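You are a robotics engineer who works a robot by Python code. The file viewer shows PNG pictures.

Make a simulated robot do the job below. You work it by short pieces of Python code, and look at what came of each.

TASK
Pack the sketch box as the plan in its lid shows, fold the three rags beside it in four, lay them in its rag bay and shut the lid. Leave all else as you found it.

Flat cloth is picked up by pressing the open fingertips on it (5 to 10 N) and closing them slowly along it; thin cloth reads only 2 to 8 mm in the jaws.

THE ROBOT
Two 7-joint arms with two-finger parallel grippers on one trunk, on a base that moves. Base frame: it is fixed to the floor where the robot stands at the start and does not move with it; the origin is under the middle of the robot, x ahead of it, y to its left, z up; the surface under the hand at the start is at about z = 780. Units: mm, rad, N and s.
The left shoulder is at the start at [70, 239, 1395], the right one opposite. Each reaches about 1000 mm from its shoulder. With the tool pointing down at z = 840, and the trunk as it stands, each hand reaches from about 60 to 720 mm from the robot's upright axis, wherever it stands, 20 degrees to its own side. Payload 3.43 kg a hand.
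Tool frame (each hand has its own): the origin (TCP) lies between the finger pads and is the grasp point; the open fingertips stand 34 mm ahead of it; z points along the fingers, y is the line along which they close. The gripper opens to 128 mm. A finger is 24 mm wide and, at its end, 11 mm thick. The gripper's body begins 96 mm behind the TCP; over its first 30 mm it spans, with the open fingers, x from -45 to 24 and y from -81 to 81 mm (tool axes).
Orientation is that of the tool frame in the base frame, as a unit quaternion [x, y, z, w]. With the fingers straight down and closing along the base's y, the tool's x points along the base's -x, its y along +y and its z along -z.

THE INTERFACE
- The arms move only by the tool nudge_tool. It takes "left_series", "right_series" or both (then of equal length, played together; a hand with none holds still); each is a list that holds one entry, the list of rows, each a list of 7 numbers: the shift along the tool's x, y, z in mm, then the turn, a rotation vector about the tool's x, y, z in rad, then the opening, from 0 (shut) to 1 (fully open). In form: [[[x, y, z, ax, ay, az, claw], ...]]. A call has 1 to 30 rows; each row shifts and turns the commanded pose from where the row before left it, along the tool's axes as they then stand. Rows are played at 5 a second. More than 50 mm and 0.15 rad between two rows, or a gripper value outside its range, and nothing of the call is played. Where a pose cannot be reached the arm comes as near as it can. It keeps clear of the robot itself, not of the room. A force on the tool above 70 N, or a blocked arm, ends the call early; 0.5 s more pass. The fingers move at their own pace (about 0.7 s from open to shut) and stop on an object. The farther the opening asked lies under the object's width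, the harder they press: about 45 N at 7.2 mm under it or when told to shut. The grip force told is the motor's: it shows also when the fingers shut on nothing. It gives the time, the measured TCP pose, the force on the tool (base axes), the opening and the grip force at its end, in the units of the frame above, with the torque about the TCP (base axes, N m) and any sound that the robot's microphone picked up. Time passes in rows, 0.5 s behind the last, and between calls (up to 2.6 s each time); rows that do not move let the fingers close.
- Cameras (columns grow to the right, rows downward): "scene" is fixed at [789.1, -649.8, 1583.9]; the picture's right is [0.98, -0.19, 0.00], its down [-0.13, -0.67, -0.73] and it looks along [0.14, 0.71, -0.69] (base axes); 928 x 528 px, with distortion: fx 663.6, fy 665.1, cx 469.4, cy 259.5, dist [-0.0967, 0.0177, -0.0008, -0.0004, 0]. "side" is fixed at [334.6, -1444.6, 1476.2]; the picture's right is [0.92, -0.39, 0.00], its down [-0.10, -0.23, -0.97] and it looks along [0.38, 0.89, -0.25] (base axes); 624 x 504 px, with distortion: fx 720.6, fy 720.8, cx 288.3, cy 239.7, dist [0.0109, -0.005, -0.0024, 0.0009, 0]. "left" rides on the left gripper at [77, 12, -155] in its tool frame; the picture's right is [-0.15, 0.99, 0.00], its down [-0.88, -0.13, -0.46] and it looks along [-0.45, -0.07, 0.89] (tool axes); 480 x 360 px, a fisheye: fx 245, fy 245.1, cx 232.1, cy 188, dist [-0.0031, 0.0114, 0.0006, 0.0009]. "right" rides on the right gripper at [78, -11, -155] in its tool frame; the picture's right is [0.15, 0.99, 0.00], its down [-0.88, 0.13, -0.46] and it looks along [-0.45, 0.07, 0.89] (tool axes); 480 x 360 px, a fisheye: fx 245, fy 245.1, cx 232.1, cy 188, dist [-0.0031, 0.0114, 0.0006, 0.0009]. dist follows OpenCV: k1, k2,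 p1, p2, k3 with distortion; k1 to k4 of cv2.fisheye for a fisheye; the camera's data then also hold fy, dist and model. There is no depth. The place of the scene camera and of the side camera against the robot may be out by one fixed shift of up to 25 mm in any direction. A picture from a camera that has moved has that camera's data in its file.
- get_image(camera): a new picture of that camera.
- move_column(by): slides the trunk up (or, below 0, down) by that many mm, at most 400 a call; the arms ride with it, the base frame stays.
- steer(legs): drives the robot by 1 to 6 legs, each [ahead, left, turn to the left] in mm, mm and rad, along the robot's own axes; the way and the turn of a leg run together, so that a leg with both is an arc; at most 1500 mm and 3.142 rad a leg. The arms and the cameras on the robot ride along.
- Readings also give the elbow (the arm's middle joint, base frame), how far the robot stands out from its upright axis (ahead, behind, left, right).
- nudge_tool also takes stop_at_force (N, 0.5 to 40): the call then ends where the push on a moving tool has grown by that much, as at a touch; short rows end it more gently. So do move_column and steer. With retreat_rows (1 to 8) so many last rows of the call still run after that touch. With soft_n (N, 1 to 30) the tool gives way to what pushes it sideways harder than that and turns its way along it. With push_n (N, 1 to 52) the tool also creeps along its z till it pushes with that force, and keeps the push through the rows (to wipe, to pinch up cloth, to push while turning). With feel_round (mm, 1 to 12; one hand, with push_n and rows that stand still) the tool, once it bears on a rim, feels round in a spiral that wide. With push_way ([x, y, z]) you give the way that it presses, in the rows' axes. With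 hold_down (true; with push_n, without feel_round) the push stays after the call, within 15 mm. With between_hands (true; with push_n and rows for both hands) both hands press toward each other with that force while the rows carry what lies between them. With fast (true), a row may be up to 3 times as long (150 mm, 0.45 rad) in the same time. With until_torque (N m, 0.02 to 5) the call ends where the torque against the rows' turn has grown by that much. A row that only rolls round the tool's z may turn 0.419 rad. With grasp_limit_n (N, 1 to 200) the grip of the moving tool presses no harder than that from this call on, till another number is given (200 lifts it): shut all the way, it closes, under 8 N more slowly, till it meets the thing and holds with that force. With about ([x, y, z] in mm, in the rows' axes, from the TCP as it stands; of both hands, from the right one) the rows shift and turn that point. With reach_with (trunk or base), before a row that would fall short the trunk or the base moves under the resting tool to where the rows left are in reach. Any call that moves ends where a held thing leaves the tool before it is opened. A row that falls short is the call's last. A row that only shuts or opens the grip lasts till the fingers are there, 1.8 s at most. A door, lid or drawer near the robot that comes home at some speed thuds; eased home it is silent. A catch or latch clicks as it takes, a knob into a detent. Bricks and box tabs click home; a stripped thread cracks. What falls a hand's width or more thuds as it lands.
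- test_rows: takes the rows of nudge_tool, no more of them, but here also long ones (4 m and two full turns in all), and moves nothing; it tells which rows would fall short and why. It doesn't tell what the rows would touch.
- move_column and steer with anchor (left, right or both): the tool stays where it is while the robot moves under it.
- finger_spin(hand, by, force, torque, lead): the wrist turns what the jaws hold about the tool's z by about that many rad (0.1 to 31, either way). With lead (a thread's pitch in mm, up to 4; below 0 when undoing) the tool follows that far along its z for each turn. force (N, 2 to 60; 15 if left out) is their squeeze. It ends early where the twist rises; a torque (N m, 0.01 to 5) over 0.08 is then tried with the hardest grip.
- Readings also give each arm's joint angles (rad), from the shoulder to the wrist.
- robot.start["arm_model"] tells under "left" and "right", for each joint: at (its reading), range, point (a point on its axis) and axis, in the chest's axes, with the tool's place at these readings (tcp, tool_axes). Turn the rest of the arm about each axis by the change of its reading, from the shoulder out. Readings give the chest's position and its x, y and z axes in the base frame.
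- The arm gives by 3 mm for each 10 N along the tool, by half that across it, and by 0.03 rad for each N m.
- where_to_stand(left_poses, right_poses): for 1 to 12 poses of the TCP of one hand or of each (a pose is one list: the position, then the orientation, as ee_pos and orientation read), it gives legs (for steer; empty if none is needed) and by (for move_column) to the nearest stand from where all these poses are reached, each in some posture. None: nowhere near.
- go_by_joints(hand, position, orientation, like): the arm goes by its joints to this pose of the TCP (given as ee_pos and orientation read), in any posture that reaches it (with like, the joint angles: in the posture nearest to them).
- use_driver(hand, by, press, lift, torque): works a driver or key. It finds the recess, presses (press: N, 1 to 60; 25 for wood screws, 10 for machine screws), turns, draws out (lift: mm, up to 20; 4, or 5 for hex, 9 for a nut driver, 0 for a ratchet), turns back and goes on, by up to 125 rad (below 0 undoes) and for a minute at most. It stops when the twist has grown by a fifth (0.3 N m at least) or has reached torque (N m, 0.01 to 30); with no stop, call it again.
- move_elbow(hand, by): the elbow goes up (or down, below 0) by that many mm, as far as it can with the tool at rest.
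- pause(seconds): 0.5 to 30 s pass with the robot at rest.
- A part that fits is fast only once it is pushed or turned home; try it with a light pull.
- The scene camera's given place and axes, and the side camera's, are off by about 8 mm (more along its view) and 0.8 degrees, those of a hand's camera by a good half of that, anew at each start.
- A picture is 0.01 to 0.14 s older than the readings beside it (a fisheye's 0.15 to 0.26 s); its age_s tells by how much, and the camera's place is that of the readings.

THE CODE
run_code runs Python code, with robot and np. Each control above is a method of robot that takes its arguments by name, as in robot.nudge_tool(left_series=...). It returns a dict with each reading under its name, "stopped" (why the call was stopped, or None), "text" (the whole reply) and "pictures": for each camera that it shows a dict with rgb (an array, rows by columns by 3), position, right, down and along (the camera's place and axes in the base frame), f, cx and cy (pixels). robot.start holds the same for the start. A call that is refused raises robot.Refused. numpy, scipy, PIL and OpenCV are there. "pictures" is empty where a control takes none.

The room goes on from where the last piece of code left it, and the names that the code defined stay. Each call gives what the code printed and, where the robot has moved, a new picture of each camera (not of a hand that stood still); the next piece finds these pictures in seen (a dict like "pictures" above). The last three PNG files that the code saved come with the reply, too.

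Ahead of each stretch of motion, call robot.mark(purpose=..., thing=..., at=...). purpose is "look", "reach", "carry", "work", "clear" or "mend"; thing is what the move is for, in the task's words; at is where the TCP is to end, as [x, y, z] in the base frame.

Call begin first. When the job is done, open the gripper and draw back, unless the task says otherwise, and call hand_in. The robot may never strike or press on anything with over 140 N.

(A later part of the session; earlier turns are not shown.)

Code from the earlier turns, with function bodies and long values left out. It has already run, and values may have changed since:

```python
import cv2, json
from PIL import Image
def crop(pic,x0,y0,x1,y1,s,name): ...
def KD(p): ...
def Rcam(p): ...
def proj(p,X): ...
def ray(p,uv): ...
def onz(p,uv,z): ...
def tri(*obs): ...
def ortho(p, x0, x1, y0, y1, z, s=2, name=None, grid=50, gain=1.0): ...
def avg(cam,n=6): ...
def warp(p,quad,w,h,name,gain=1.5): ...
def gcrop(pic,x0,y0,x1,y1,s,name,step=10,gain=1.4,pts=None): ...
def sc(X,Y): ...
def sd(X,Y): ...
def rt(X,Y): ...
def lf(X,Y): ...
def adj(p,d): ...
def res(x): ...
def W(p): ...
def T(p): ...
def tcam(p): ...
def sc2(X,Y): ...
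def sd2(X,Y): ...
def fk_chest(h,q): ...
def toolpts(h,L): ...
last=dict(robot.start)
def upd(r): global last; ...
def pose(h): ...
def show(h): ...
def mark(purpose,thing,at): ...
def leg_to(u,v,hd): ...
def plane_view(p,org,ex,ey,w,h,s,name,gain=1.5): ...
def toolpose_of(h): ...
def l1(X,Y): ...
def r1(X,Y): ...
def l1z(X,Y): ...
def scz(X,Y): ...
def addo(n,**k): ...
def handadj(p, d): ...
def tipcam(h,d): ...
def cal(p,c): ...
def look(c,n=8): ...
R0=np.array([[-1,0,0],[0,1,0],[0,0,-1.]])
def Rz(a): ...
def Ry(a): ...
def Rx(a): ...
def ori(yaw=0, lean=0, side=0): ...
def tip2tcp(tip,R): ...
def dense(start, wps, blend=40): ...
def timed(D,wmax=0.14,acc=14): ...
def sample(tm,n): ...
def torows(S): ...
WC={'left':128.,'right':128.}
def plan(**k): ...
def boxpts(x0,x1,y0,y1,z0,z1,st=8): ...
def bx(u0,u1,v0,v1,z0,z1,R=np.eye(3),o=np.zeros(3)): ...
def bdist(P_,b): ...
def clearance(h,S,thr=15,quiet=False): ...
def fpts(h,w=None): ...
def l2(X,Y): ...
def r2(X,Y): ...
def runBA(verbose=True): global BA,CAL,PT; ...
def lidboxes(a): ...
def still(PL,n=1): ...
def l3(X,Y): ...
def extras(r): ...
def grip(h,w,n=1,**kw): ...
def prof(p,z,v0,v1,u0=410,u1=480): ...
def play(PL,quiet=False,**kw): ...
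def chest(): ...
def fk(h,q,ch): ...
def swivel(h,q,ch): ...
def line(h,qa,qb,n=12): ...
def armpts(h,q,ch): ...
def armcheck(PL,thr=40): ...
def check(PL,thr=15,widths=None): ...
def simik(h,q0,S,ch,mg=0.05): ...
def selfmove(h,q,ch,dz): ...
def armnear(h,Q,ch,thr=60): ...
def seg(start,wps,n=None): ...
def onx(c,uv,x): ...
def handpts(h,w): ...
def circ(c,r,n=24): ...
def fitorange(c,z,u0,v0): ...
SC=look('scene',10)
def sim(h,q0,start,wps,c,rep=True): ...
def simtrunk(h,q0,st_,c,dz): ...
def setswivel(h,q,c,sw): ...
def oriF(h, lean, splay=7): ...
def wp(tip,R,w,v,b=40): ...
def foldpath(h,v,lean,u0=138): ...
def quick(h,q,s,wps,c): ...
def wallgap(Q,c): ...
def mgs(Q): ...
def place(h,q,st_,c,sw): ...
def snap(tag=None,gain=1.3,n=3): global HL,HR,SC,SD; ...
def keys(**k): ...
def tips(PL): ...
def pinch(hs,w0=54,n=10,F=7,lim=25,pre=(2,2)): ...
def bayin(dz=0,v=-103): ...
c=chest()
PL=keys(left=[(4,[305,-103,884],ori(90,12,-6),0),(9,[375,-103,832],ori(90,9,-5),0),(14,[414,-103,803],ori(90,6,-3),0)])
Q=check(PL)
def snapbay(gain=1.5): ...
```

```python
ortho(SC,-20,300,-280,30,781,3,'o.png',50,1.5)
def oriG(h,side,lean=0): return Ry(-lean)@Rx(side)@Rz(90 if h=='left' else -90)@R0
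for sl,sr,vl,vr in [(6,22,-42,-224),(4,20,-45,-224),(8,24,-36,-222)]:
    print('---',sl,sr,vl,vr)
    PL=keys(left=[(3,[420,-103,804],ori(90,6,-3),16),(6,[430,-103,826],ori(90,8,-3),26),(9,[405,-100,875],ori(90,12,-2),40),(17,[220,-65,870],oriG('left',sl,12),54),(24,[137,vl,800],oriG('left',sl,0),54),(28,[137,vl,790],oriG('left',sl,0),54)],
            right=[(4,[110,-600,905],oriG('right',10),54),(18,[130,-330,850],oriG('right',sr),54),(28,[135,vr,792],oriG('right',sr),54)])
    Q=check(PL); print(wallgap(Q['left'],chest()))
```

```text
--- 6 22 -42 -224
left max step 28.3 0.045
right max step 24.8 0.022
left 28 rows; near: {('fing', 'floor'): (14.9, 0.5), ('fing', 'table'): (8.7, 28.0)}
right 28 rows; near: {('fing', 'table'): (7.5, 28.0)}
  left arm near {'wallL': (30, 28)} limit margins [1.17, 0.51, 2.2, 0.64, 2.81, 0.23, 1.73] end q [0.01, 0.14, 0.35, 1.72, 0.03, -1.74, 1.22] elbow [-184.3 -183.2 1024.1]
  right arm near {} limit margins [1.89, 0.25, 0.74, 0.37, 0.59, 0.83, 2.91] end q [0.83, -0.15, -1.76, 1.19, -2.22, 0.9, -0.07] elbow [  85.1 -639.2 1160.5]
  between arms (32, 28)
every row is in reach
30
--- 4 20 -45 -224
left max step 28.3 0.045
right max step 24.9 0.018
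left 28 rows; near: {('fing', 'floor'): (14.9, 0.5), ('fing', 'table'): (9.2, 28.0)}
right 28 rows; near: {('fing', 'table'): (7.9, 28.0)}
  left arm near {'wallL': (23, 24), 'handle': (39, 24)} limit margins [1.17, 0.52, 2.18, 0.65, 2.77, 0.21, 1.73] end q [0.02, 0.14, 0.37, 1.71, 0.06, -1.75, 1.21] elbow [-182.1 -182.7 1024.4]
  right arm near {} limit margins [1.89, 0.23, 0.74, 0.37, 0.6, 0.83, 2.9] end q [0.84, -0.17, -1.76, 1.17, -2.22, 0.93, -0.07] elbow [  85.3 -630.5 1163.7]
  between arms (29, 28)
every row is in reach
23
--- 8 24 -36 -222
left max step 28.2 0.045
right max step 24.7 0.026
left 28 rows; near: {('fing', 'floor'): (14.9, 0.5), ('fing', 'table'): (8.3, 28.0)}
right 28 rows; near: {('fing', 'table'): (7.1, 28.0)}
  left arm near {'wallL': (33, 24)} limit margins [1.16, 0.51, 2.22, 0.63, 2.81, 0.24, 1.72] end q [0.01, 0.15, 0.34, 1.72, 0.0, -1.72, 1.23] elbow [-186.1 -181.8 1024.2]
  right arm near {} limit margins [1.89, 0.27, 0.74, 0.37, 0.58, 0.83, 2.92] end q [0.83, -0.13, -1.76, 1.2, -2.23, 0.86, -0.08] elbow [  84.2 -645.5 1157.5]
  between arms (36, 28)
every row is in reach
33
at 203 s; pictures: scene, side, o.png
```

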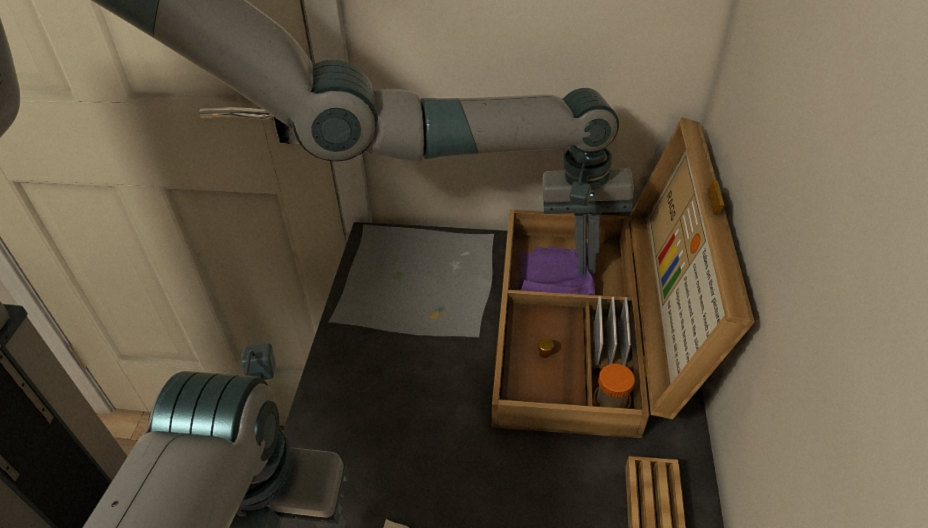

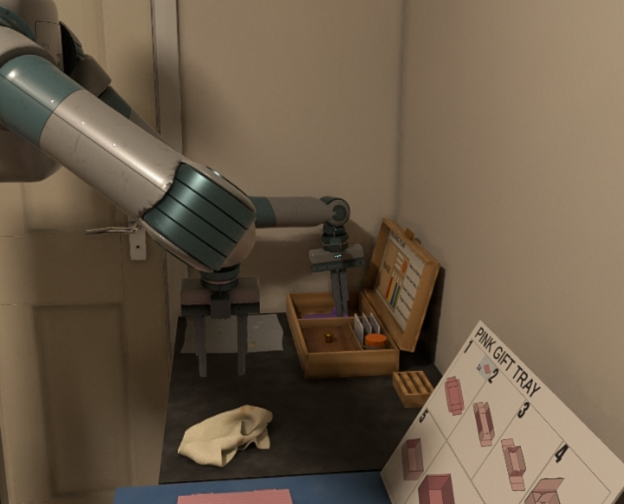

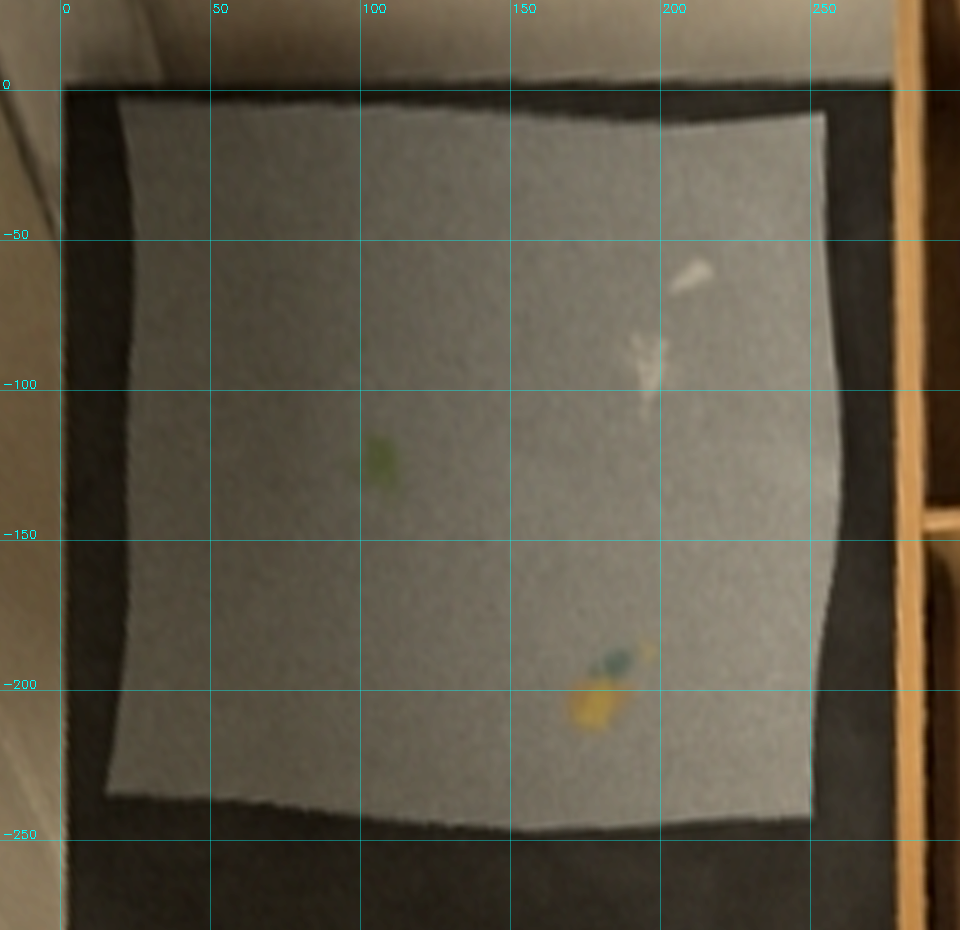

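```python
PL=keys(left=[(3,[420,-103,803],ori(90,6,-3),16),(6,[431,-103,826],ori(90,8,-3),26),(10,[400,-100,880],ori(90,12,-2),44)],
        right=[(10,[122,-470,885],oriG('right',15),54)])
Q=check(PL)
mark('clear','purple rag',[393,-99,913])
r=play(still(PL,1))
snapbay()
ortho(HL,270,500,-210,10,795,4,'o.png',50,1.8)
```

```text
left max step 21.2 0.024
right max step 20.7 0.014
left 10 rows; near: {('fing', 'floor'): (14.8, 2.0)}
right 10 rows; near: {}
  left arm near {} limit margins [1.68, 0.52, 2.28, 0.75, 2.81, 0.38, 1.73] end q [0.53, 0.12, 0.29, 1.27, 0.05, -1.62, 1.27] elbow [  20.8 -193.7 1096.5]
  right arm near {} limit margins [1.89, 0.8, 0.74, 0.37, 0.62, 0.84, 2.9] end q [1.01, 0.39, -1.78, 1.94, -2.25, 1.14, 0.1] elbow [ 120.4 -868.9 1223.7]
  between arms (170, 10)
every row is in reach
  err [ 1.1 -0.3 -0.3] [ 0.3  0.5 -0. ] left tcp [394.  -99.1 912.9] z [0.199, -0.028, -0.98] y [-0.98, -0.006, -0.199] w 44.3 gf 0.0 F [ 0.5 -0.4 -0.2] elbow [  22.5 -191.7 1098. ] q [0.54, 0.13, 0.27, 1.26, 0.06, -1.62, 1.28]
  err [-0.2  0.9  0.2] [-0.1  0.3 -0.1] right tcp [ 121.8 -477.9  918. ] z [-0.004, 0.257, -0.966] y [1.0, -0.002, -0.005] w 54.5 gf 0.0 F [-0.6  0.1  0.1] elbow [ 120.7 -868.6 1223. ] q [1.01, 0.39, -1.77, 1.94, -2.24, 1.14, 0.1]
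at 206 s; pictures: scene, right, left, side, s.png, h.png, o.png
```

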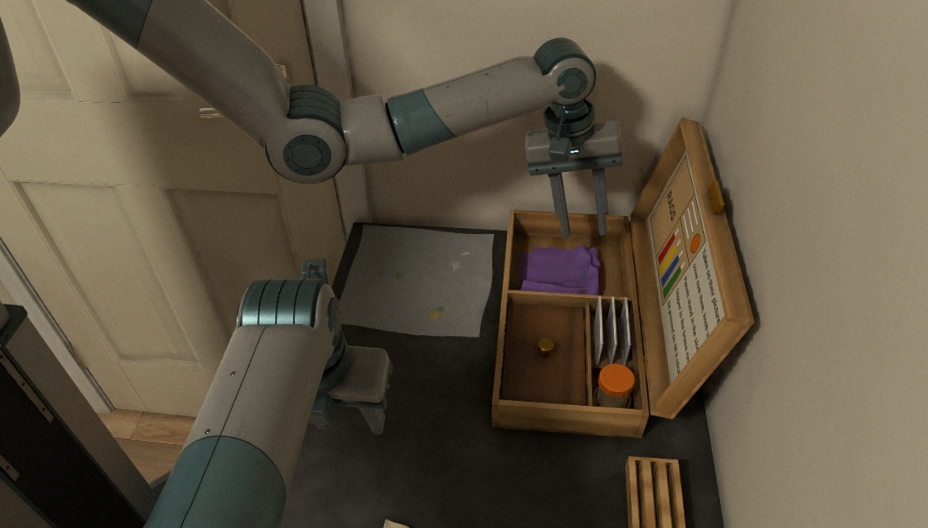

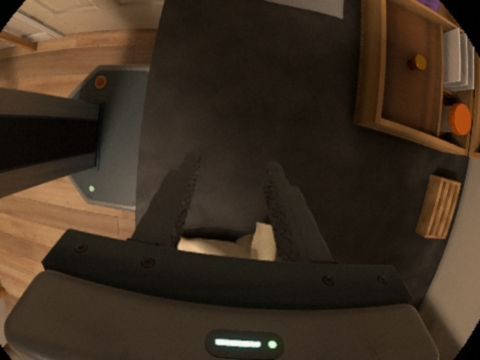

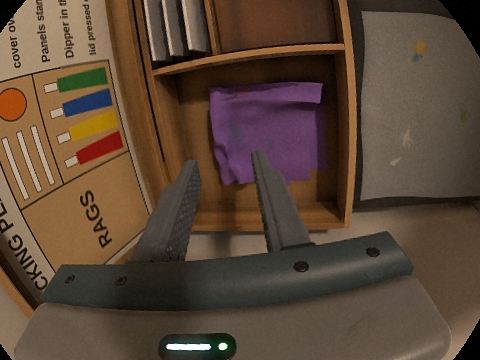

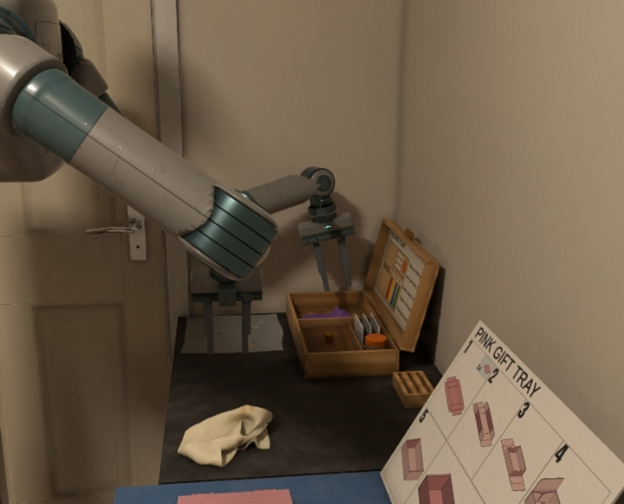

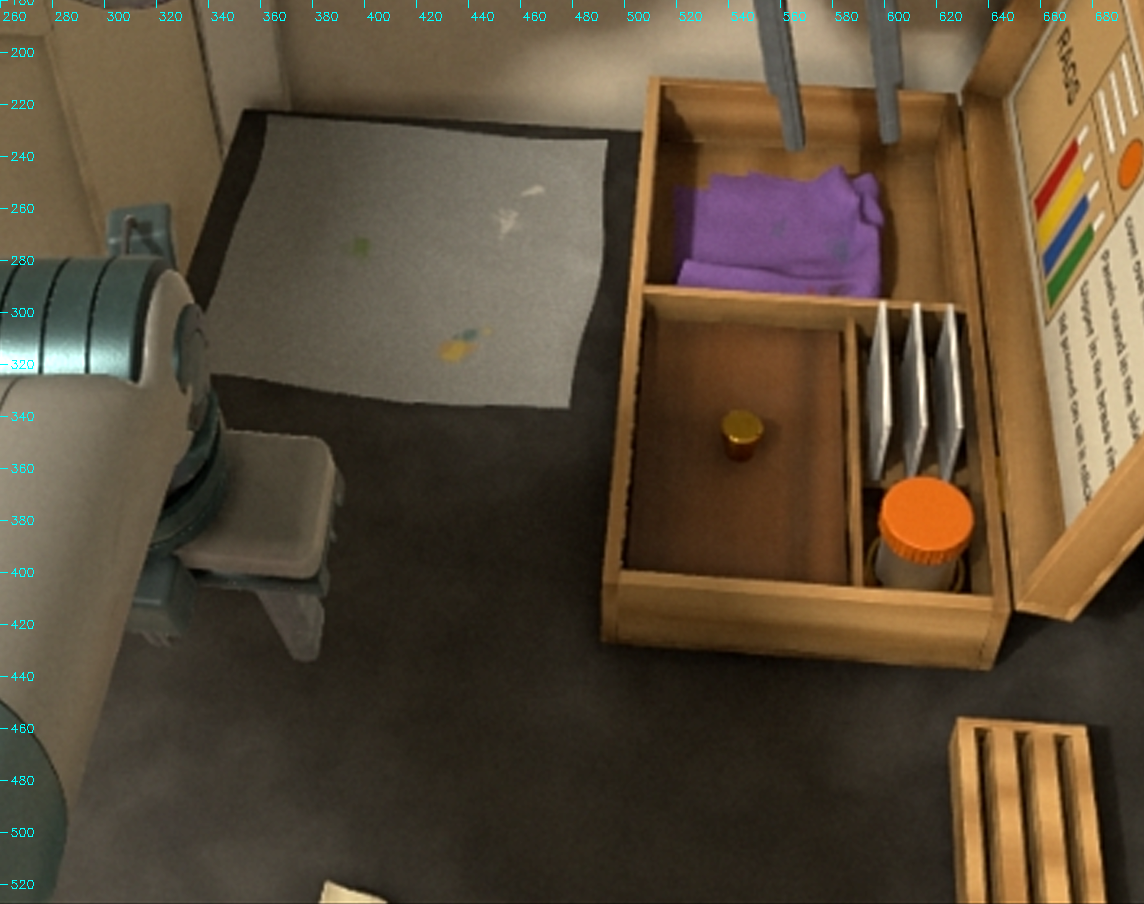

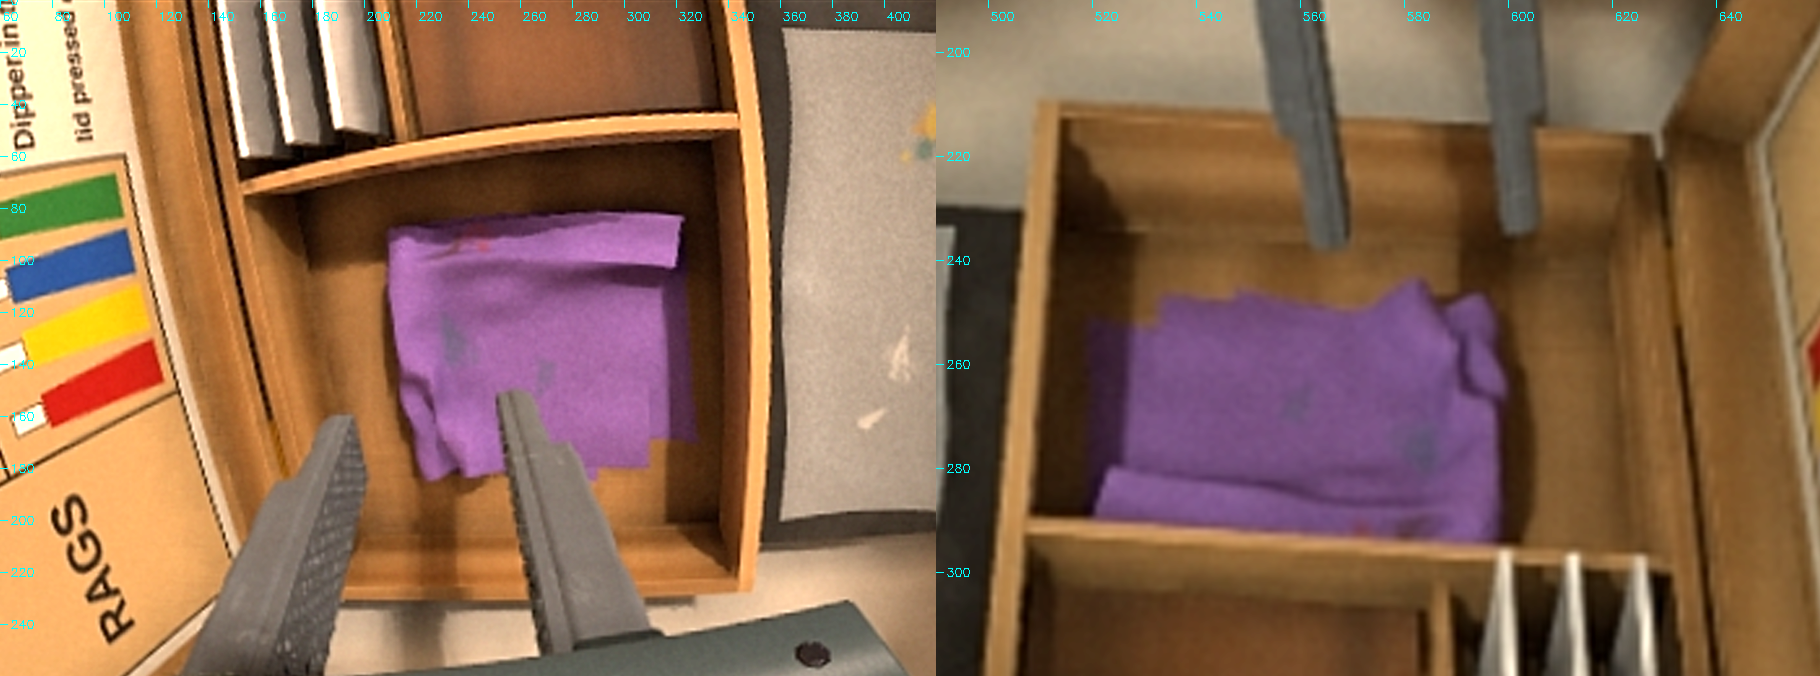

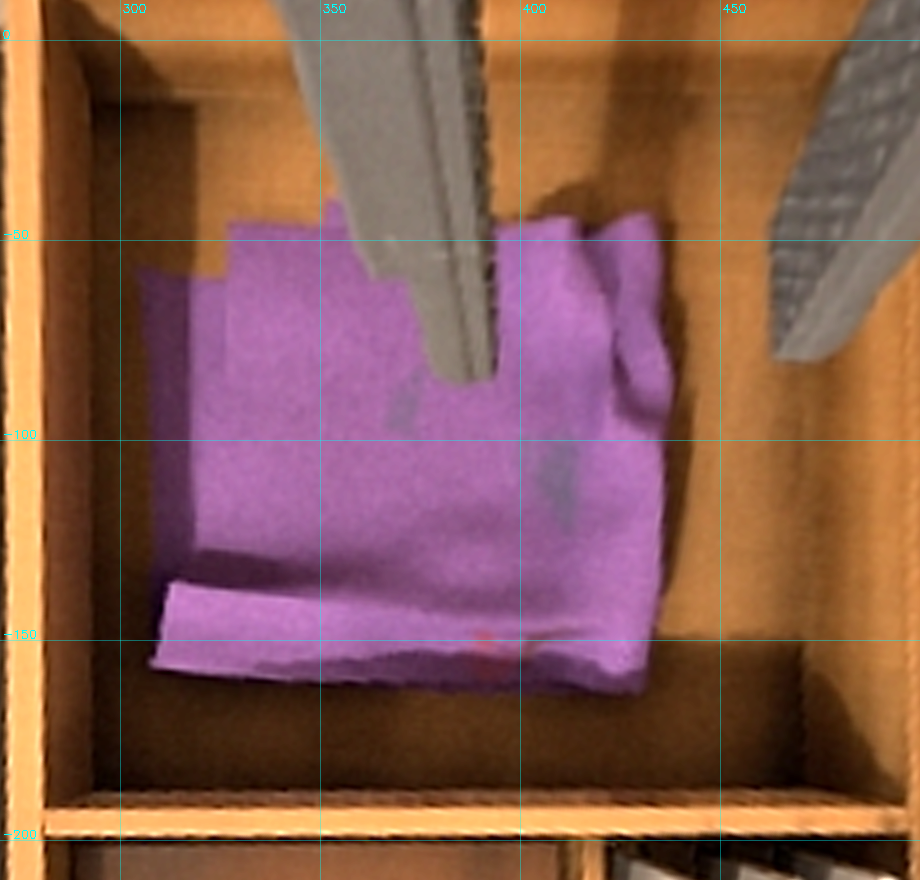

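```python
HLp=look('left',24); SCp=look('scene',24)
def enh(im,lo=2,hi=99.5):
    g=im.astype(float); a,b=np.percentile(g,lo),np.percentile(g,hi); return np.clip((g-a)/(b-a)*255,0,255).astype(np.uint8)
a=gcrop(HLp,200,75,340,200,8,None,step=10,gain=2.0); Image.fromarray(a).save('h.png')
b=gcrop(SCp,510,235,610,300,12,None,step=10,gain=2.0); Image.fromarray(b).save('s.png')
g=HLp['rgb'].astype(float)[130:195,250:335]; g=g[...,0]+g[...,2]
g=cv2.resize(g,None,fx=12,fy=12,interpolation=cv2.INTER_CUBIC); m=np.median(g)
Image.fromarray(np.clip((g-m)*6+128,0,255).astype(np.uint8)).save('o.png')
```

```text
at 206 s; pictures: h.png, s.png, o.png
```

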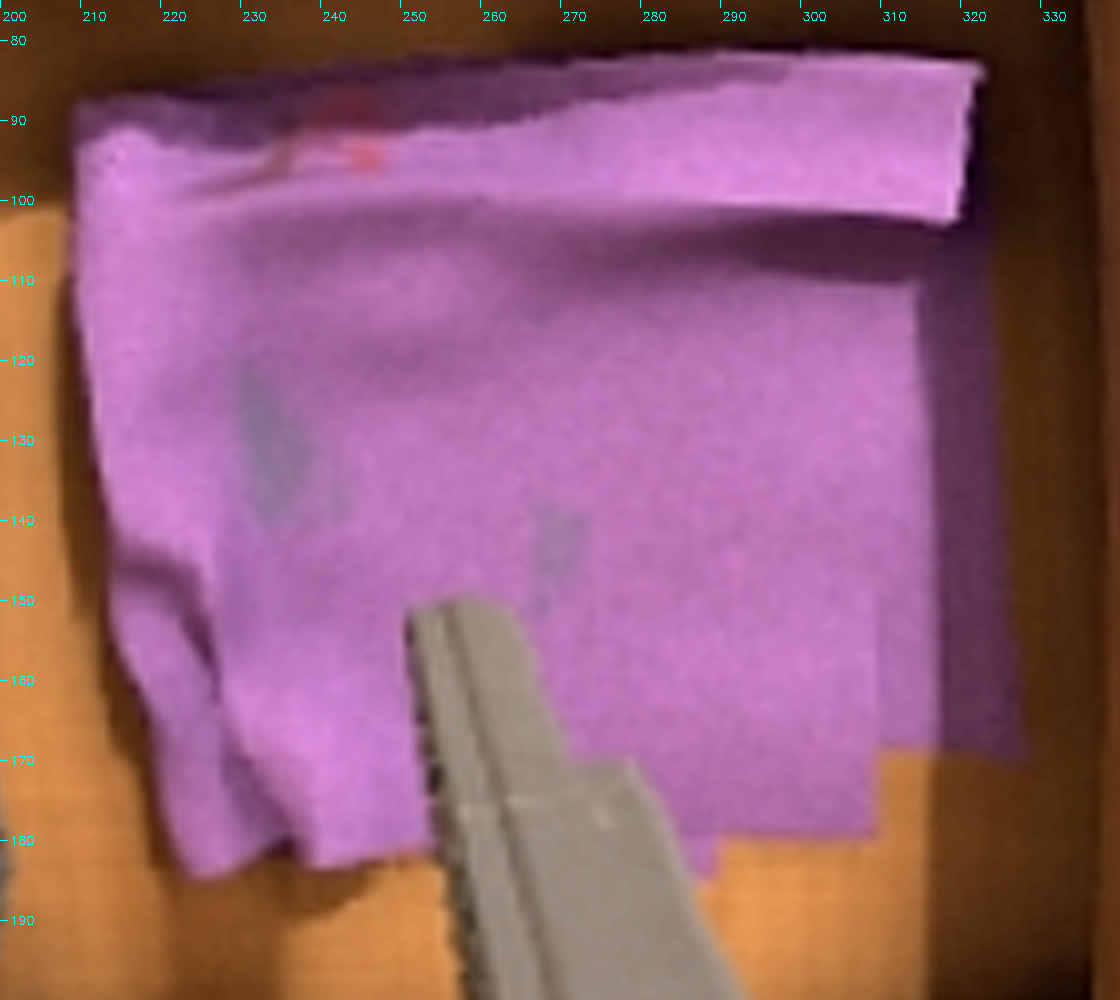

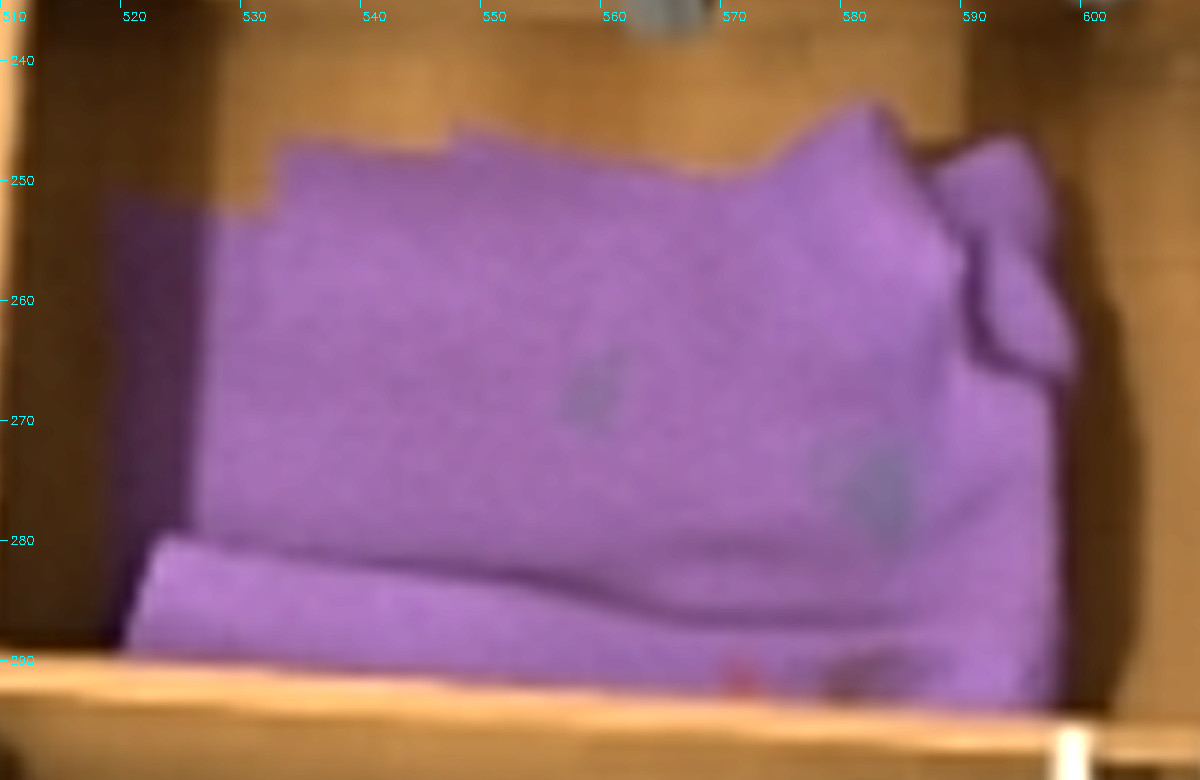

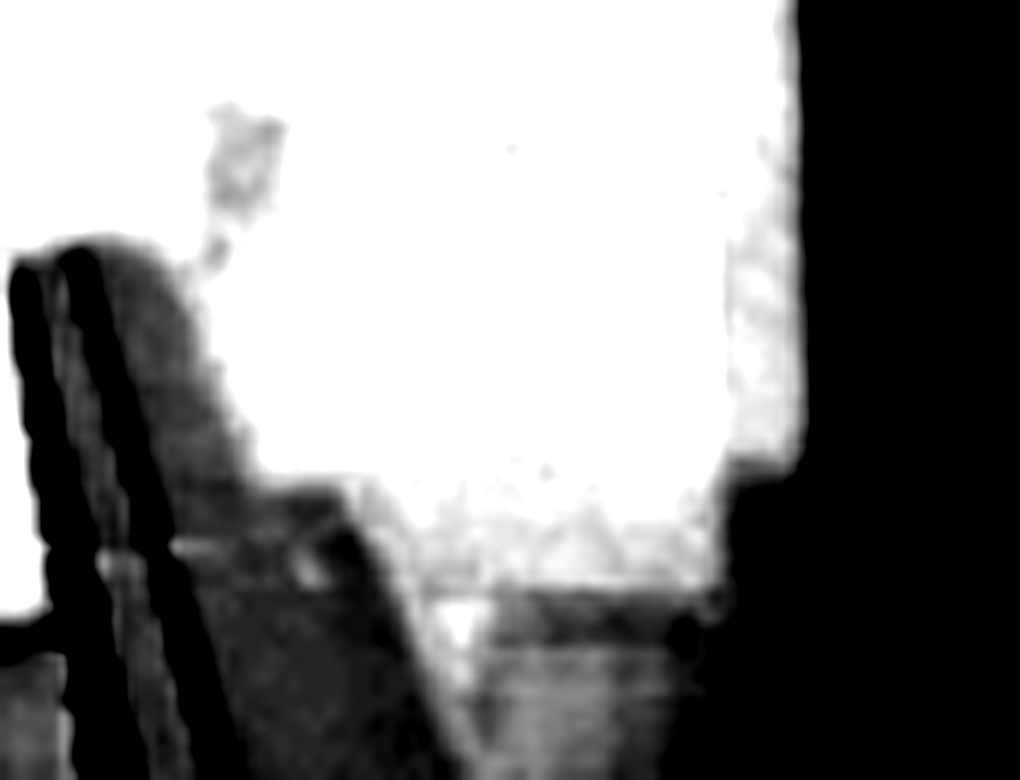

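```python
GL=oriG('left',7); GR=oriG('right',22)
PL=keys(left=[(7,[250,-72,872],oriG('left',4,12),54),(14,[145,-38,825],oriG('left',7,3),54),(18,[138.5,-36,789],GL,54)],
        right=[(10,[130,-290,850],oriG('right',21),54),(15,[134,-226,808],GR,54),(18,[134,-220,792],GR,54)])
Q=check(PL); print(wallgap(Q['left'],chest()))
```

```text
left max step 29.2 0.031
right max step 24.0 0.015
left 18 rows; near: {('fing', 'table'): (7.5, 18.0)}
right 18 rows; near: {('fing', 'table'): (7.5, 18.0)}
  left arm near {'wallL': (27, 18), 'handle': (37, 15)} limit margins [1.16, 0.53, 2.21, 0.65, 2.79, 0.22, 1.72] end q [0.01, 0.16, 0.34, 1.71, 0.03, -1.73, 1.24] elbow [-184.9 -176.  1025.2]
  right arm near {} limit margins [1.96, 0.25, 0.79, 0.57, 0.61, 0.86, 2.9] end q [0.83, -0.16, -1.76, 1.18, -2.22, 0.9, -0.07] elbow [  83.4 -635.1 1160. ]
  between arms (30, 18)
every row is in reach
27
at 206 s; pictures: scene, side
```

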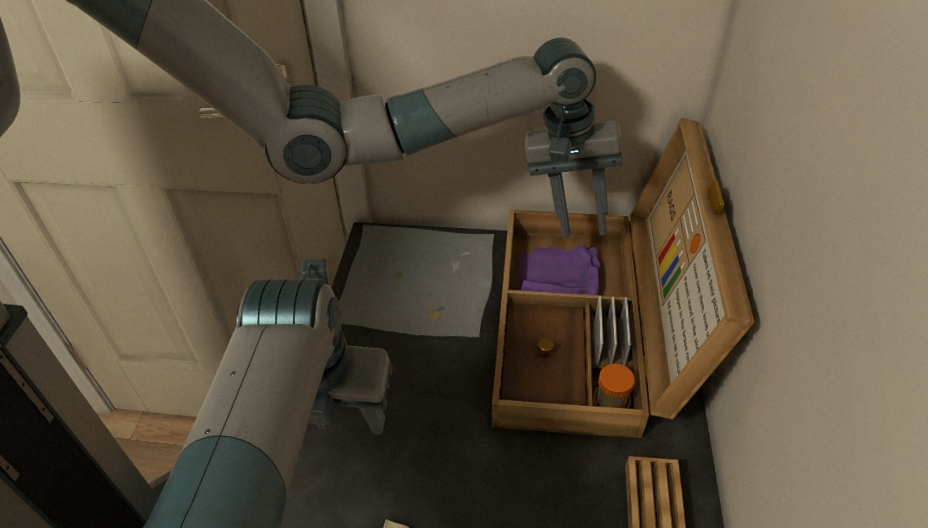

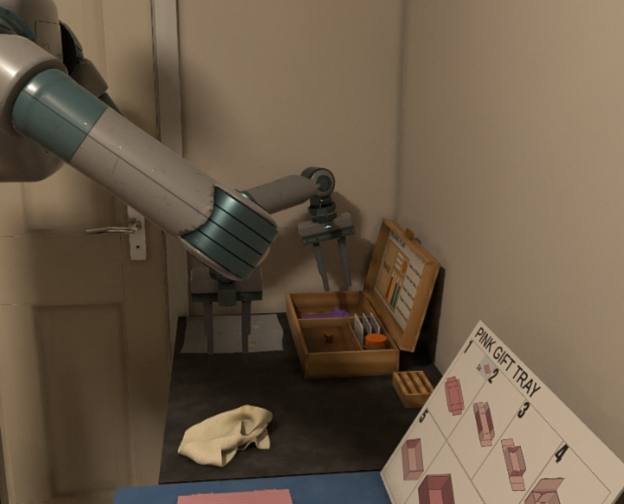

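```python
GL=oriG('left',8.5); GR=oriG('right',23)
PL=keys(left=[(7,[250,-74,872],oriG('left',5,12),54),(14,[145,-40,825],oriG('left',8.5,3),54),(18,[138.5,-36,789],GL,54)],
        right=[(10,[130,-290,850],oriG('right',22),54),(15,[134,-226,808],GR,54),(18,[134,-221,792],GR,54)])
Q=check(PL); print(wallgap(Q['left'],chest()))
mark('reach','grey rag',[138.5,-41,817])
r=play(still(PL,1))
snap()
a=ortho(HL,-20,300,-280,20,781,2.2,None,50,1.5); b=ortho(HR,-20,300,-280,20,781,2.2,None,50,1.5)
Image.fromarray(np.hstack([a,b])).save('o.png')
```

```text
left max step 29.1 0.031
right max step 23.9 0.017
left 18 rows; near: {('fing', 'table'): (7.2, 18.0)}
right 18 rows; near: {('fing', 'table'): (7.3, 18.0)}
  left arm near {'wallL': (34, 18)} limit margins [1.15, 0.52, 2.23, 0.65, 2.8, 0.22, 1.71] end q [0.01, 0.16, 0.32, 1.72, 0.01, -1.72, 1.25] elbow [-186.7 -177.7 1024.7]
  right arm near {} limit margins [1.96, 0.26, 0.79, 0.57, 0.6, 0.86, 2.9] end q [0.83, -0.14, -1.75, 1.19, -2.23, 0.88, -0.08] elbow [  83.4 -640.4 1158.2]
  between arms (30, 17)
every row is in reach
34
  err [-0.1 -0.6 -1.2] [-0.2 -0.4 -0.2] left tcp [138.4 -41.6 821.4] z [0.007, 0.144, -0.99] y [-1.0, 0.003, -0.007] w 52.2 gf 0.2 F [ 0.7 -0.2  0.2] elbow [-186.9 -180.4 1025. ] q [0.01, 0.15, 0.32, 1.71, 0.01, -1.71, 1.25]
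  err [-0.5 -0.5  0.7] [ 0.  -0.3  0.1] right tcp [ 133.5 -234.8  824. ] z [0.004, 0.392, -0.92] y [1.0, 0.002, 0.005] w 54.5 gf 0.1 F [-0.1  0.5  1.4] elbow [  83.6 -644.6 1157. ] q [0.82, -0.14, -1.74, 1.2, -2.24, 0.88, -0.08]
at 211 s; pictures: scene, right, left, side, d.png, s.png, o.png
```

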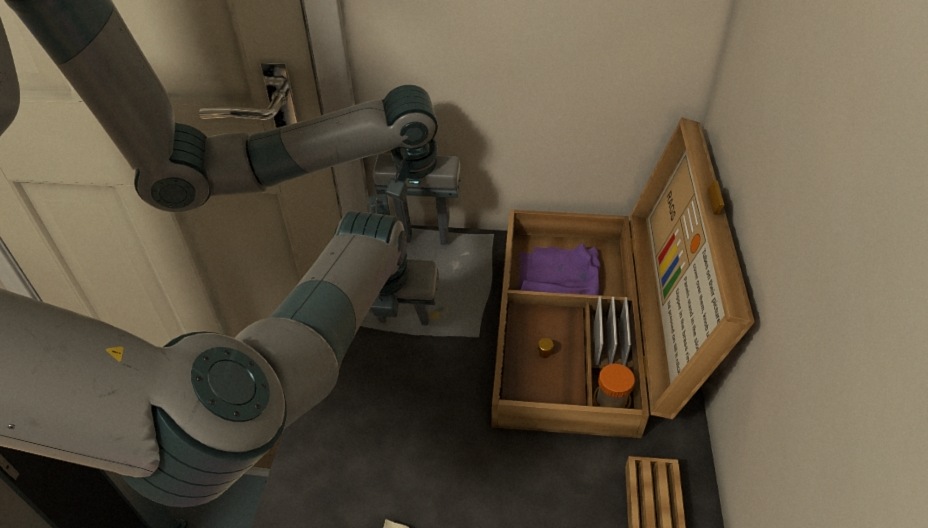

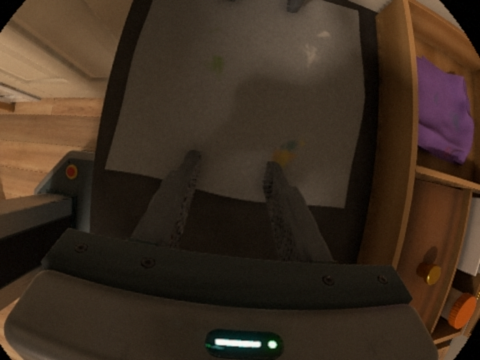

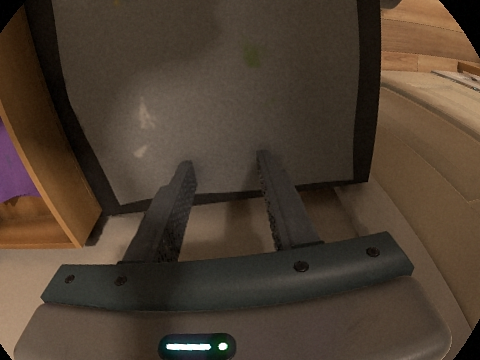

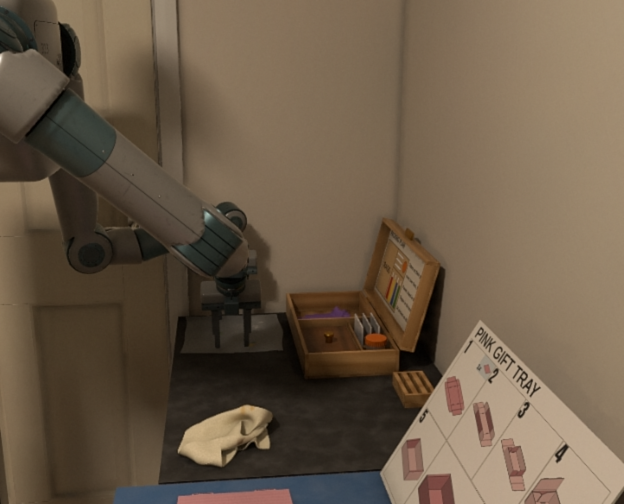

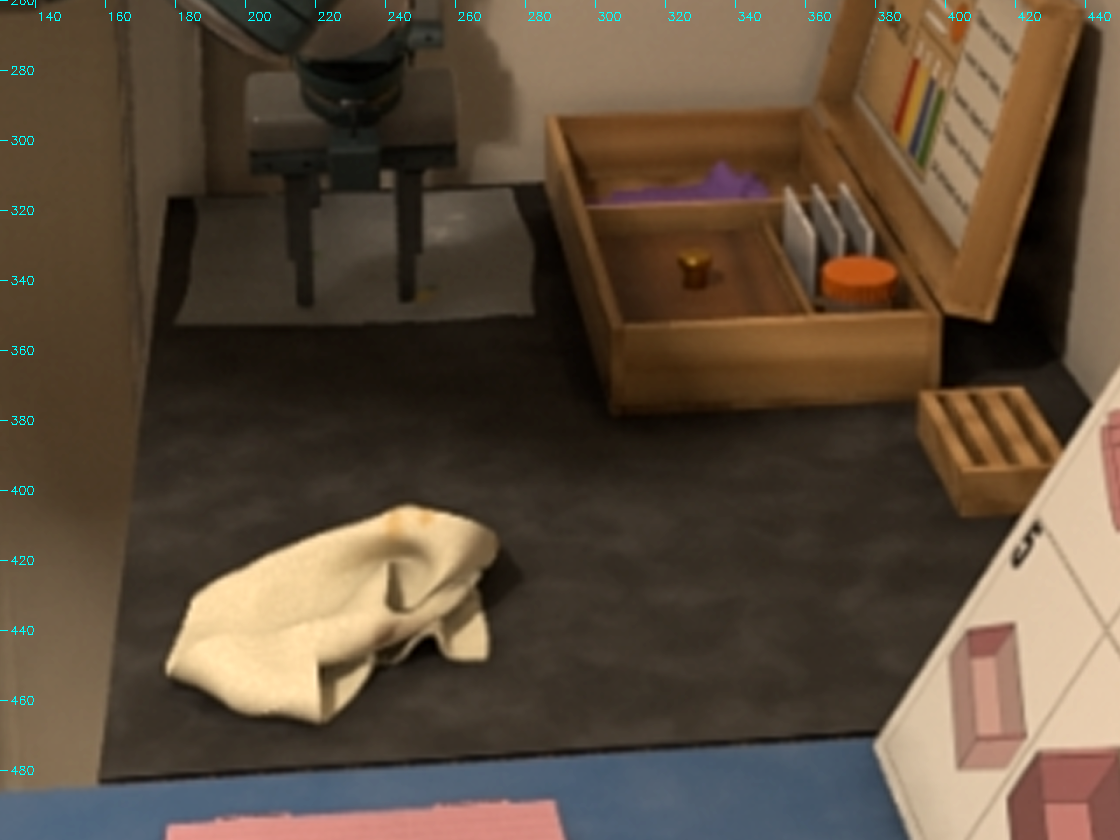

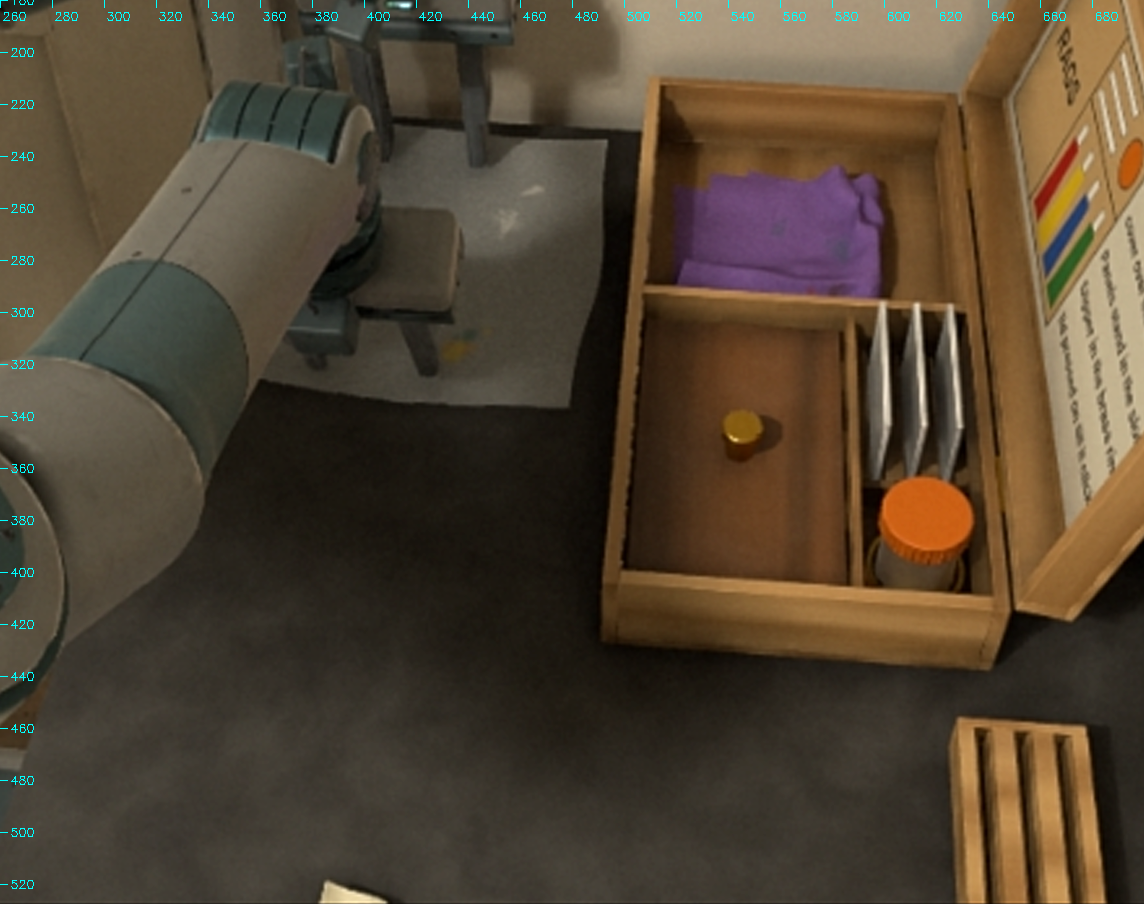

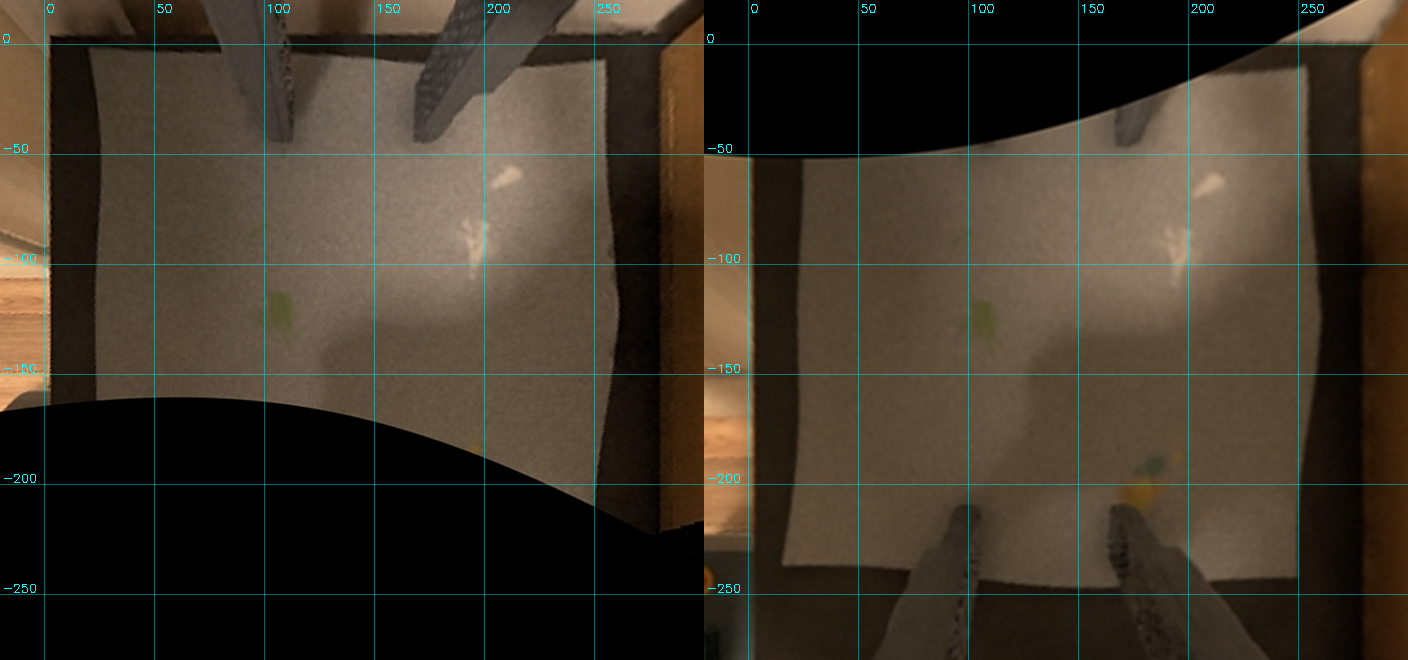

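```python
def pinch(pre,w0=54,n=10,F=7,lim=25,hold=3):
    ser={}
    for h,pr in pre.items():
        w=w0[h] if isinstance(w0,dict) else w0
        o=w/128
        rows=[[0,0,float(d),0,0,0,o] for d in pr]+[[0,0,0,0,0,0,o]]*hold
        rows+= [[0,0,0,0,0,0,float(x)/128] for x in np.linspace(w,0,n+1)[1:]]+[[0,0,0,0,0,0,0.0]]*2
        ser[h+'_series']=[rows]
    r=upd(robot.nudge_tool(**ser,push_n=F,grasp_limit_n=lim))
    print(r['stopped'],extras(r),last['time_s'])
    for h in pre: WC[h]=0; show(h)
    return r
pinch({'left':(3,2),'right':(5,3)},F=8,hold=4)
snap()
a=ortho(HL,-20,300,-280,20,781,2.2,None,50,1.5); b=ortho(HR,-20,300,-280,20,781,2.2,None,50,1.5)
Image.fromarray(np.hstack([a,b])).save('o.png')
```

```text
None [] 222.1
left tcp [139.7 -40.  816.8] z [0.006, 0.139, -0.99] y [-1.0, 0.001, -0.006] w 3.0 gf 23.9 F [ 1.7 -1.7  7.4] elbow [-183.1 -179.3 1025. ] q [0.01, 0.15, 0.33, 1.68, 0.01, -1.7, 1.24]
right tcp [ 133.  -229.3  817.5] z [0.002, 0.397, -0.918] y [1.0, 0.007, 0.005] w 2.5 gf 27.7 F [-0.3  1.1  9.8] elbow [  79.1 -636.6 1155. ] q [0.81, -0.16, -1.75, 1.15, -2.23, 0.86, -0.11]
at 222 s; pictures: scene, right, left, side, d.png, s.png, o.png
```

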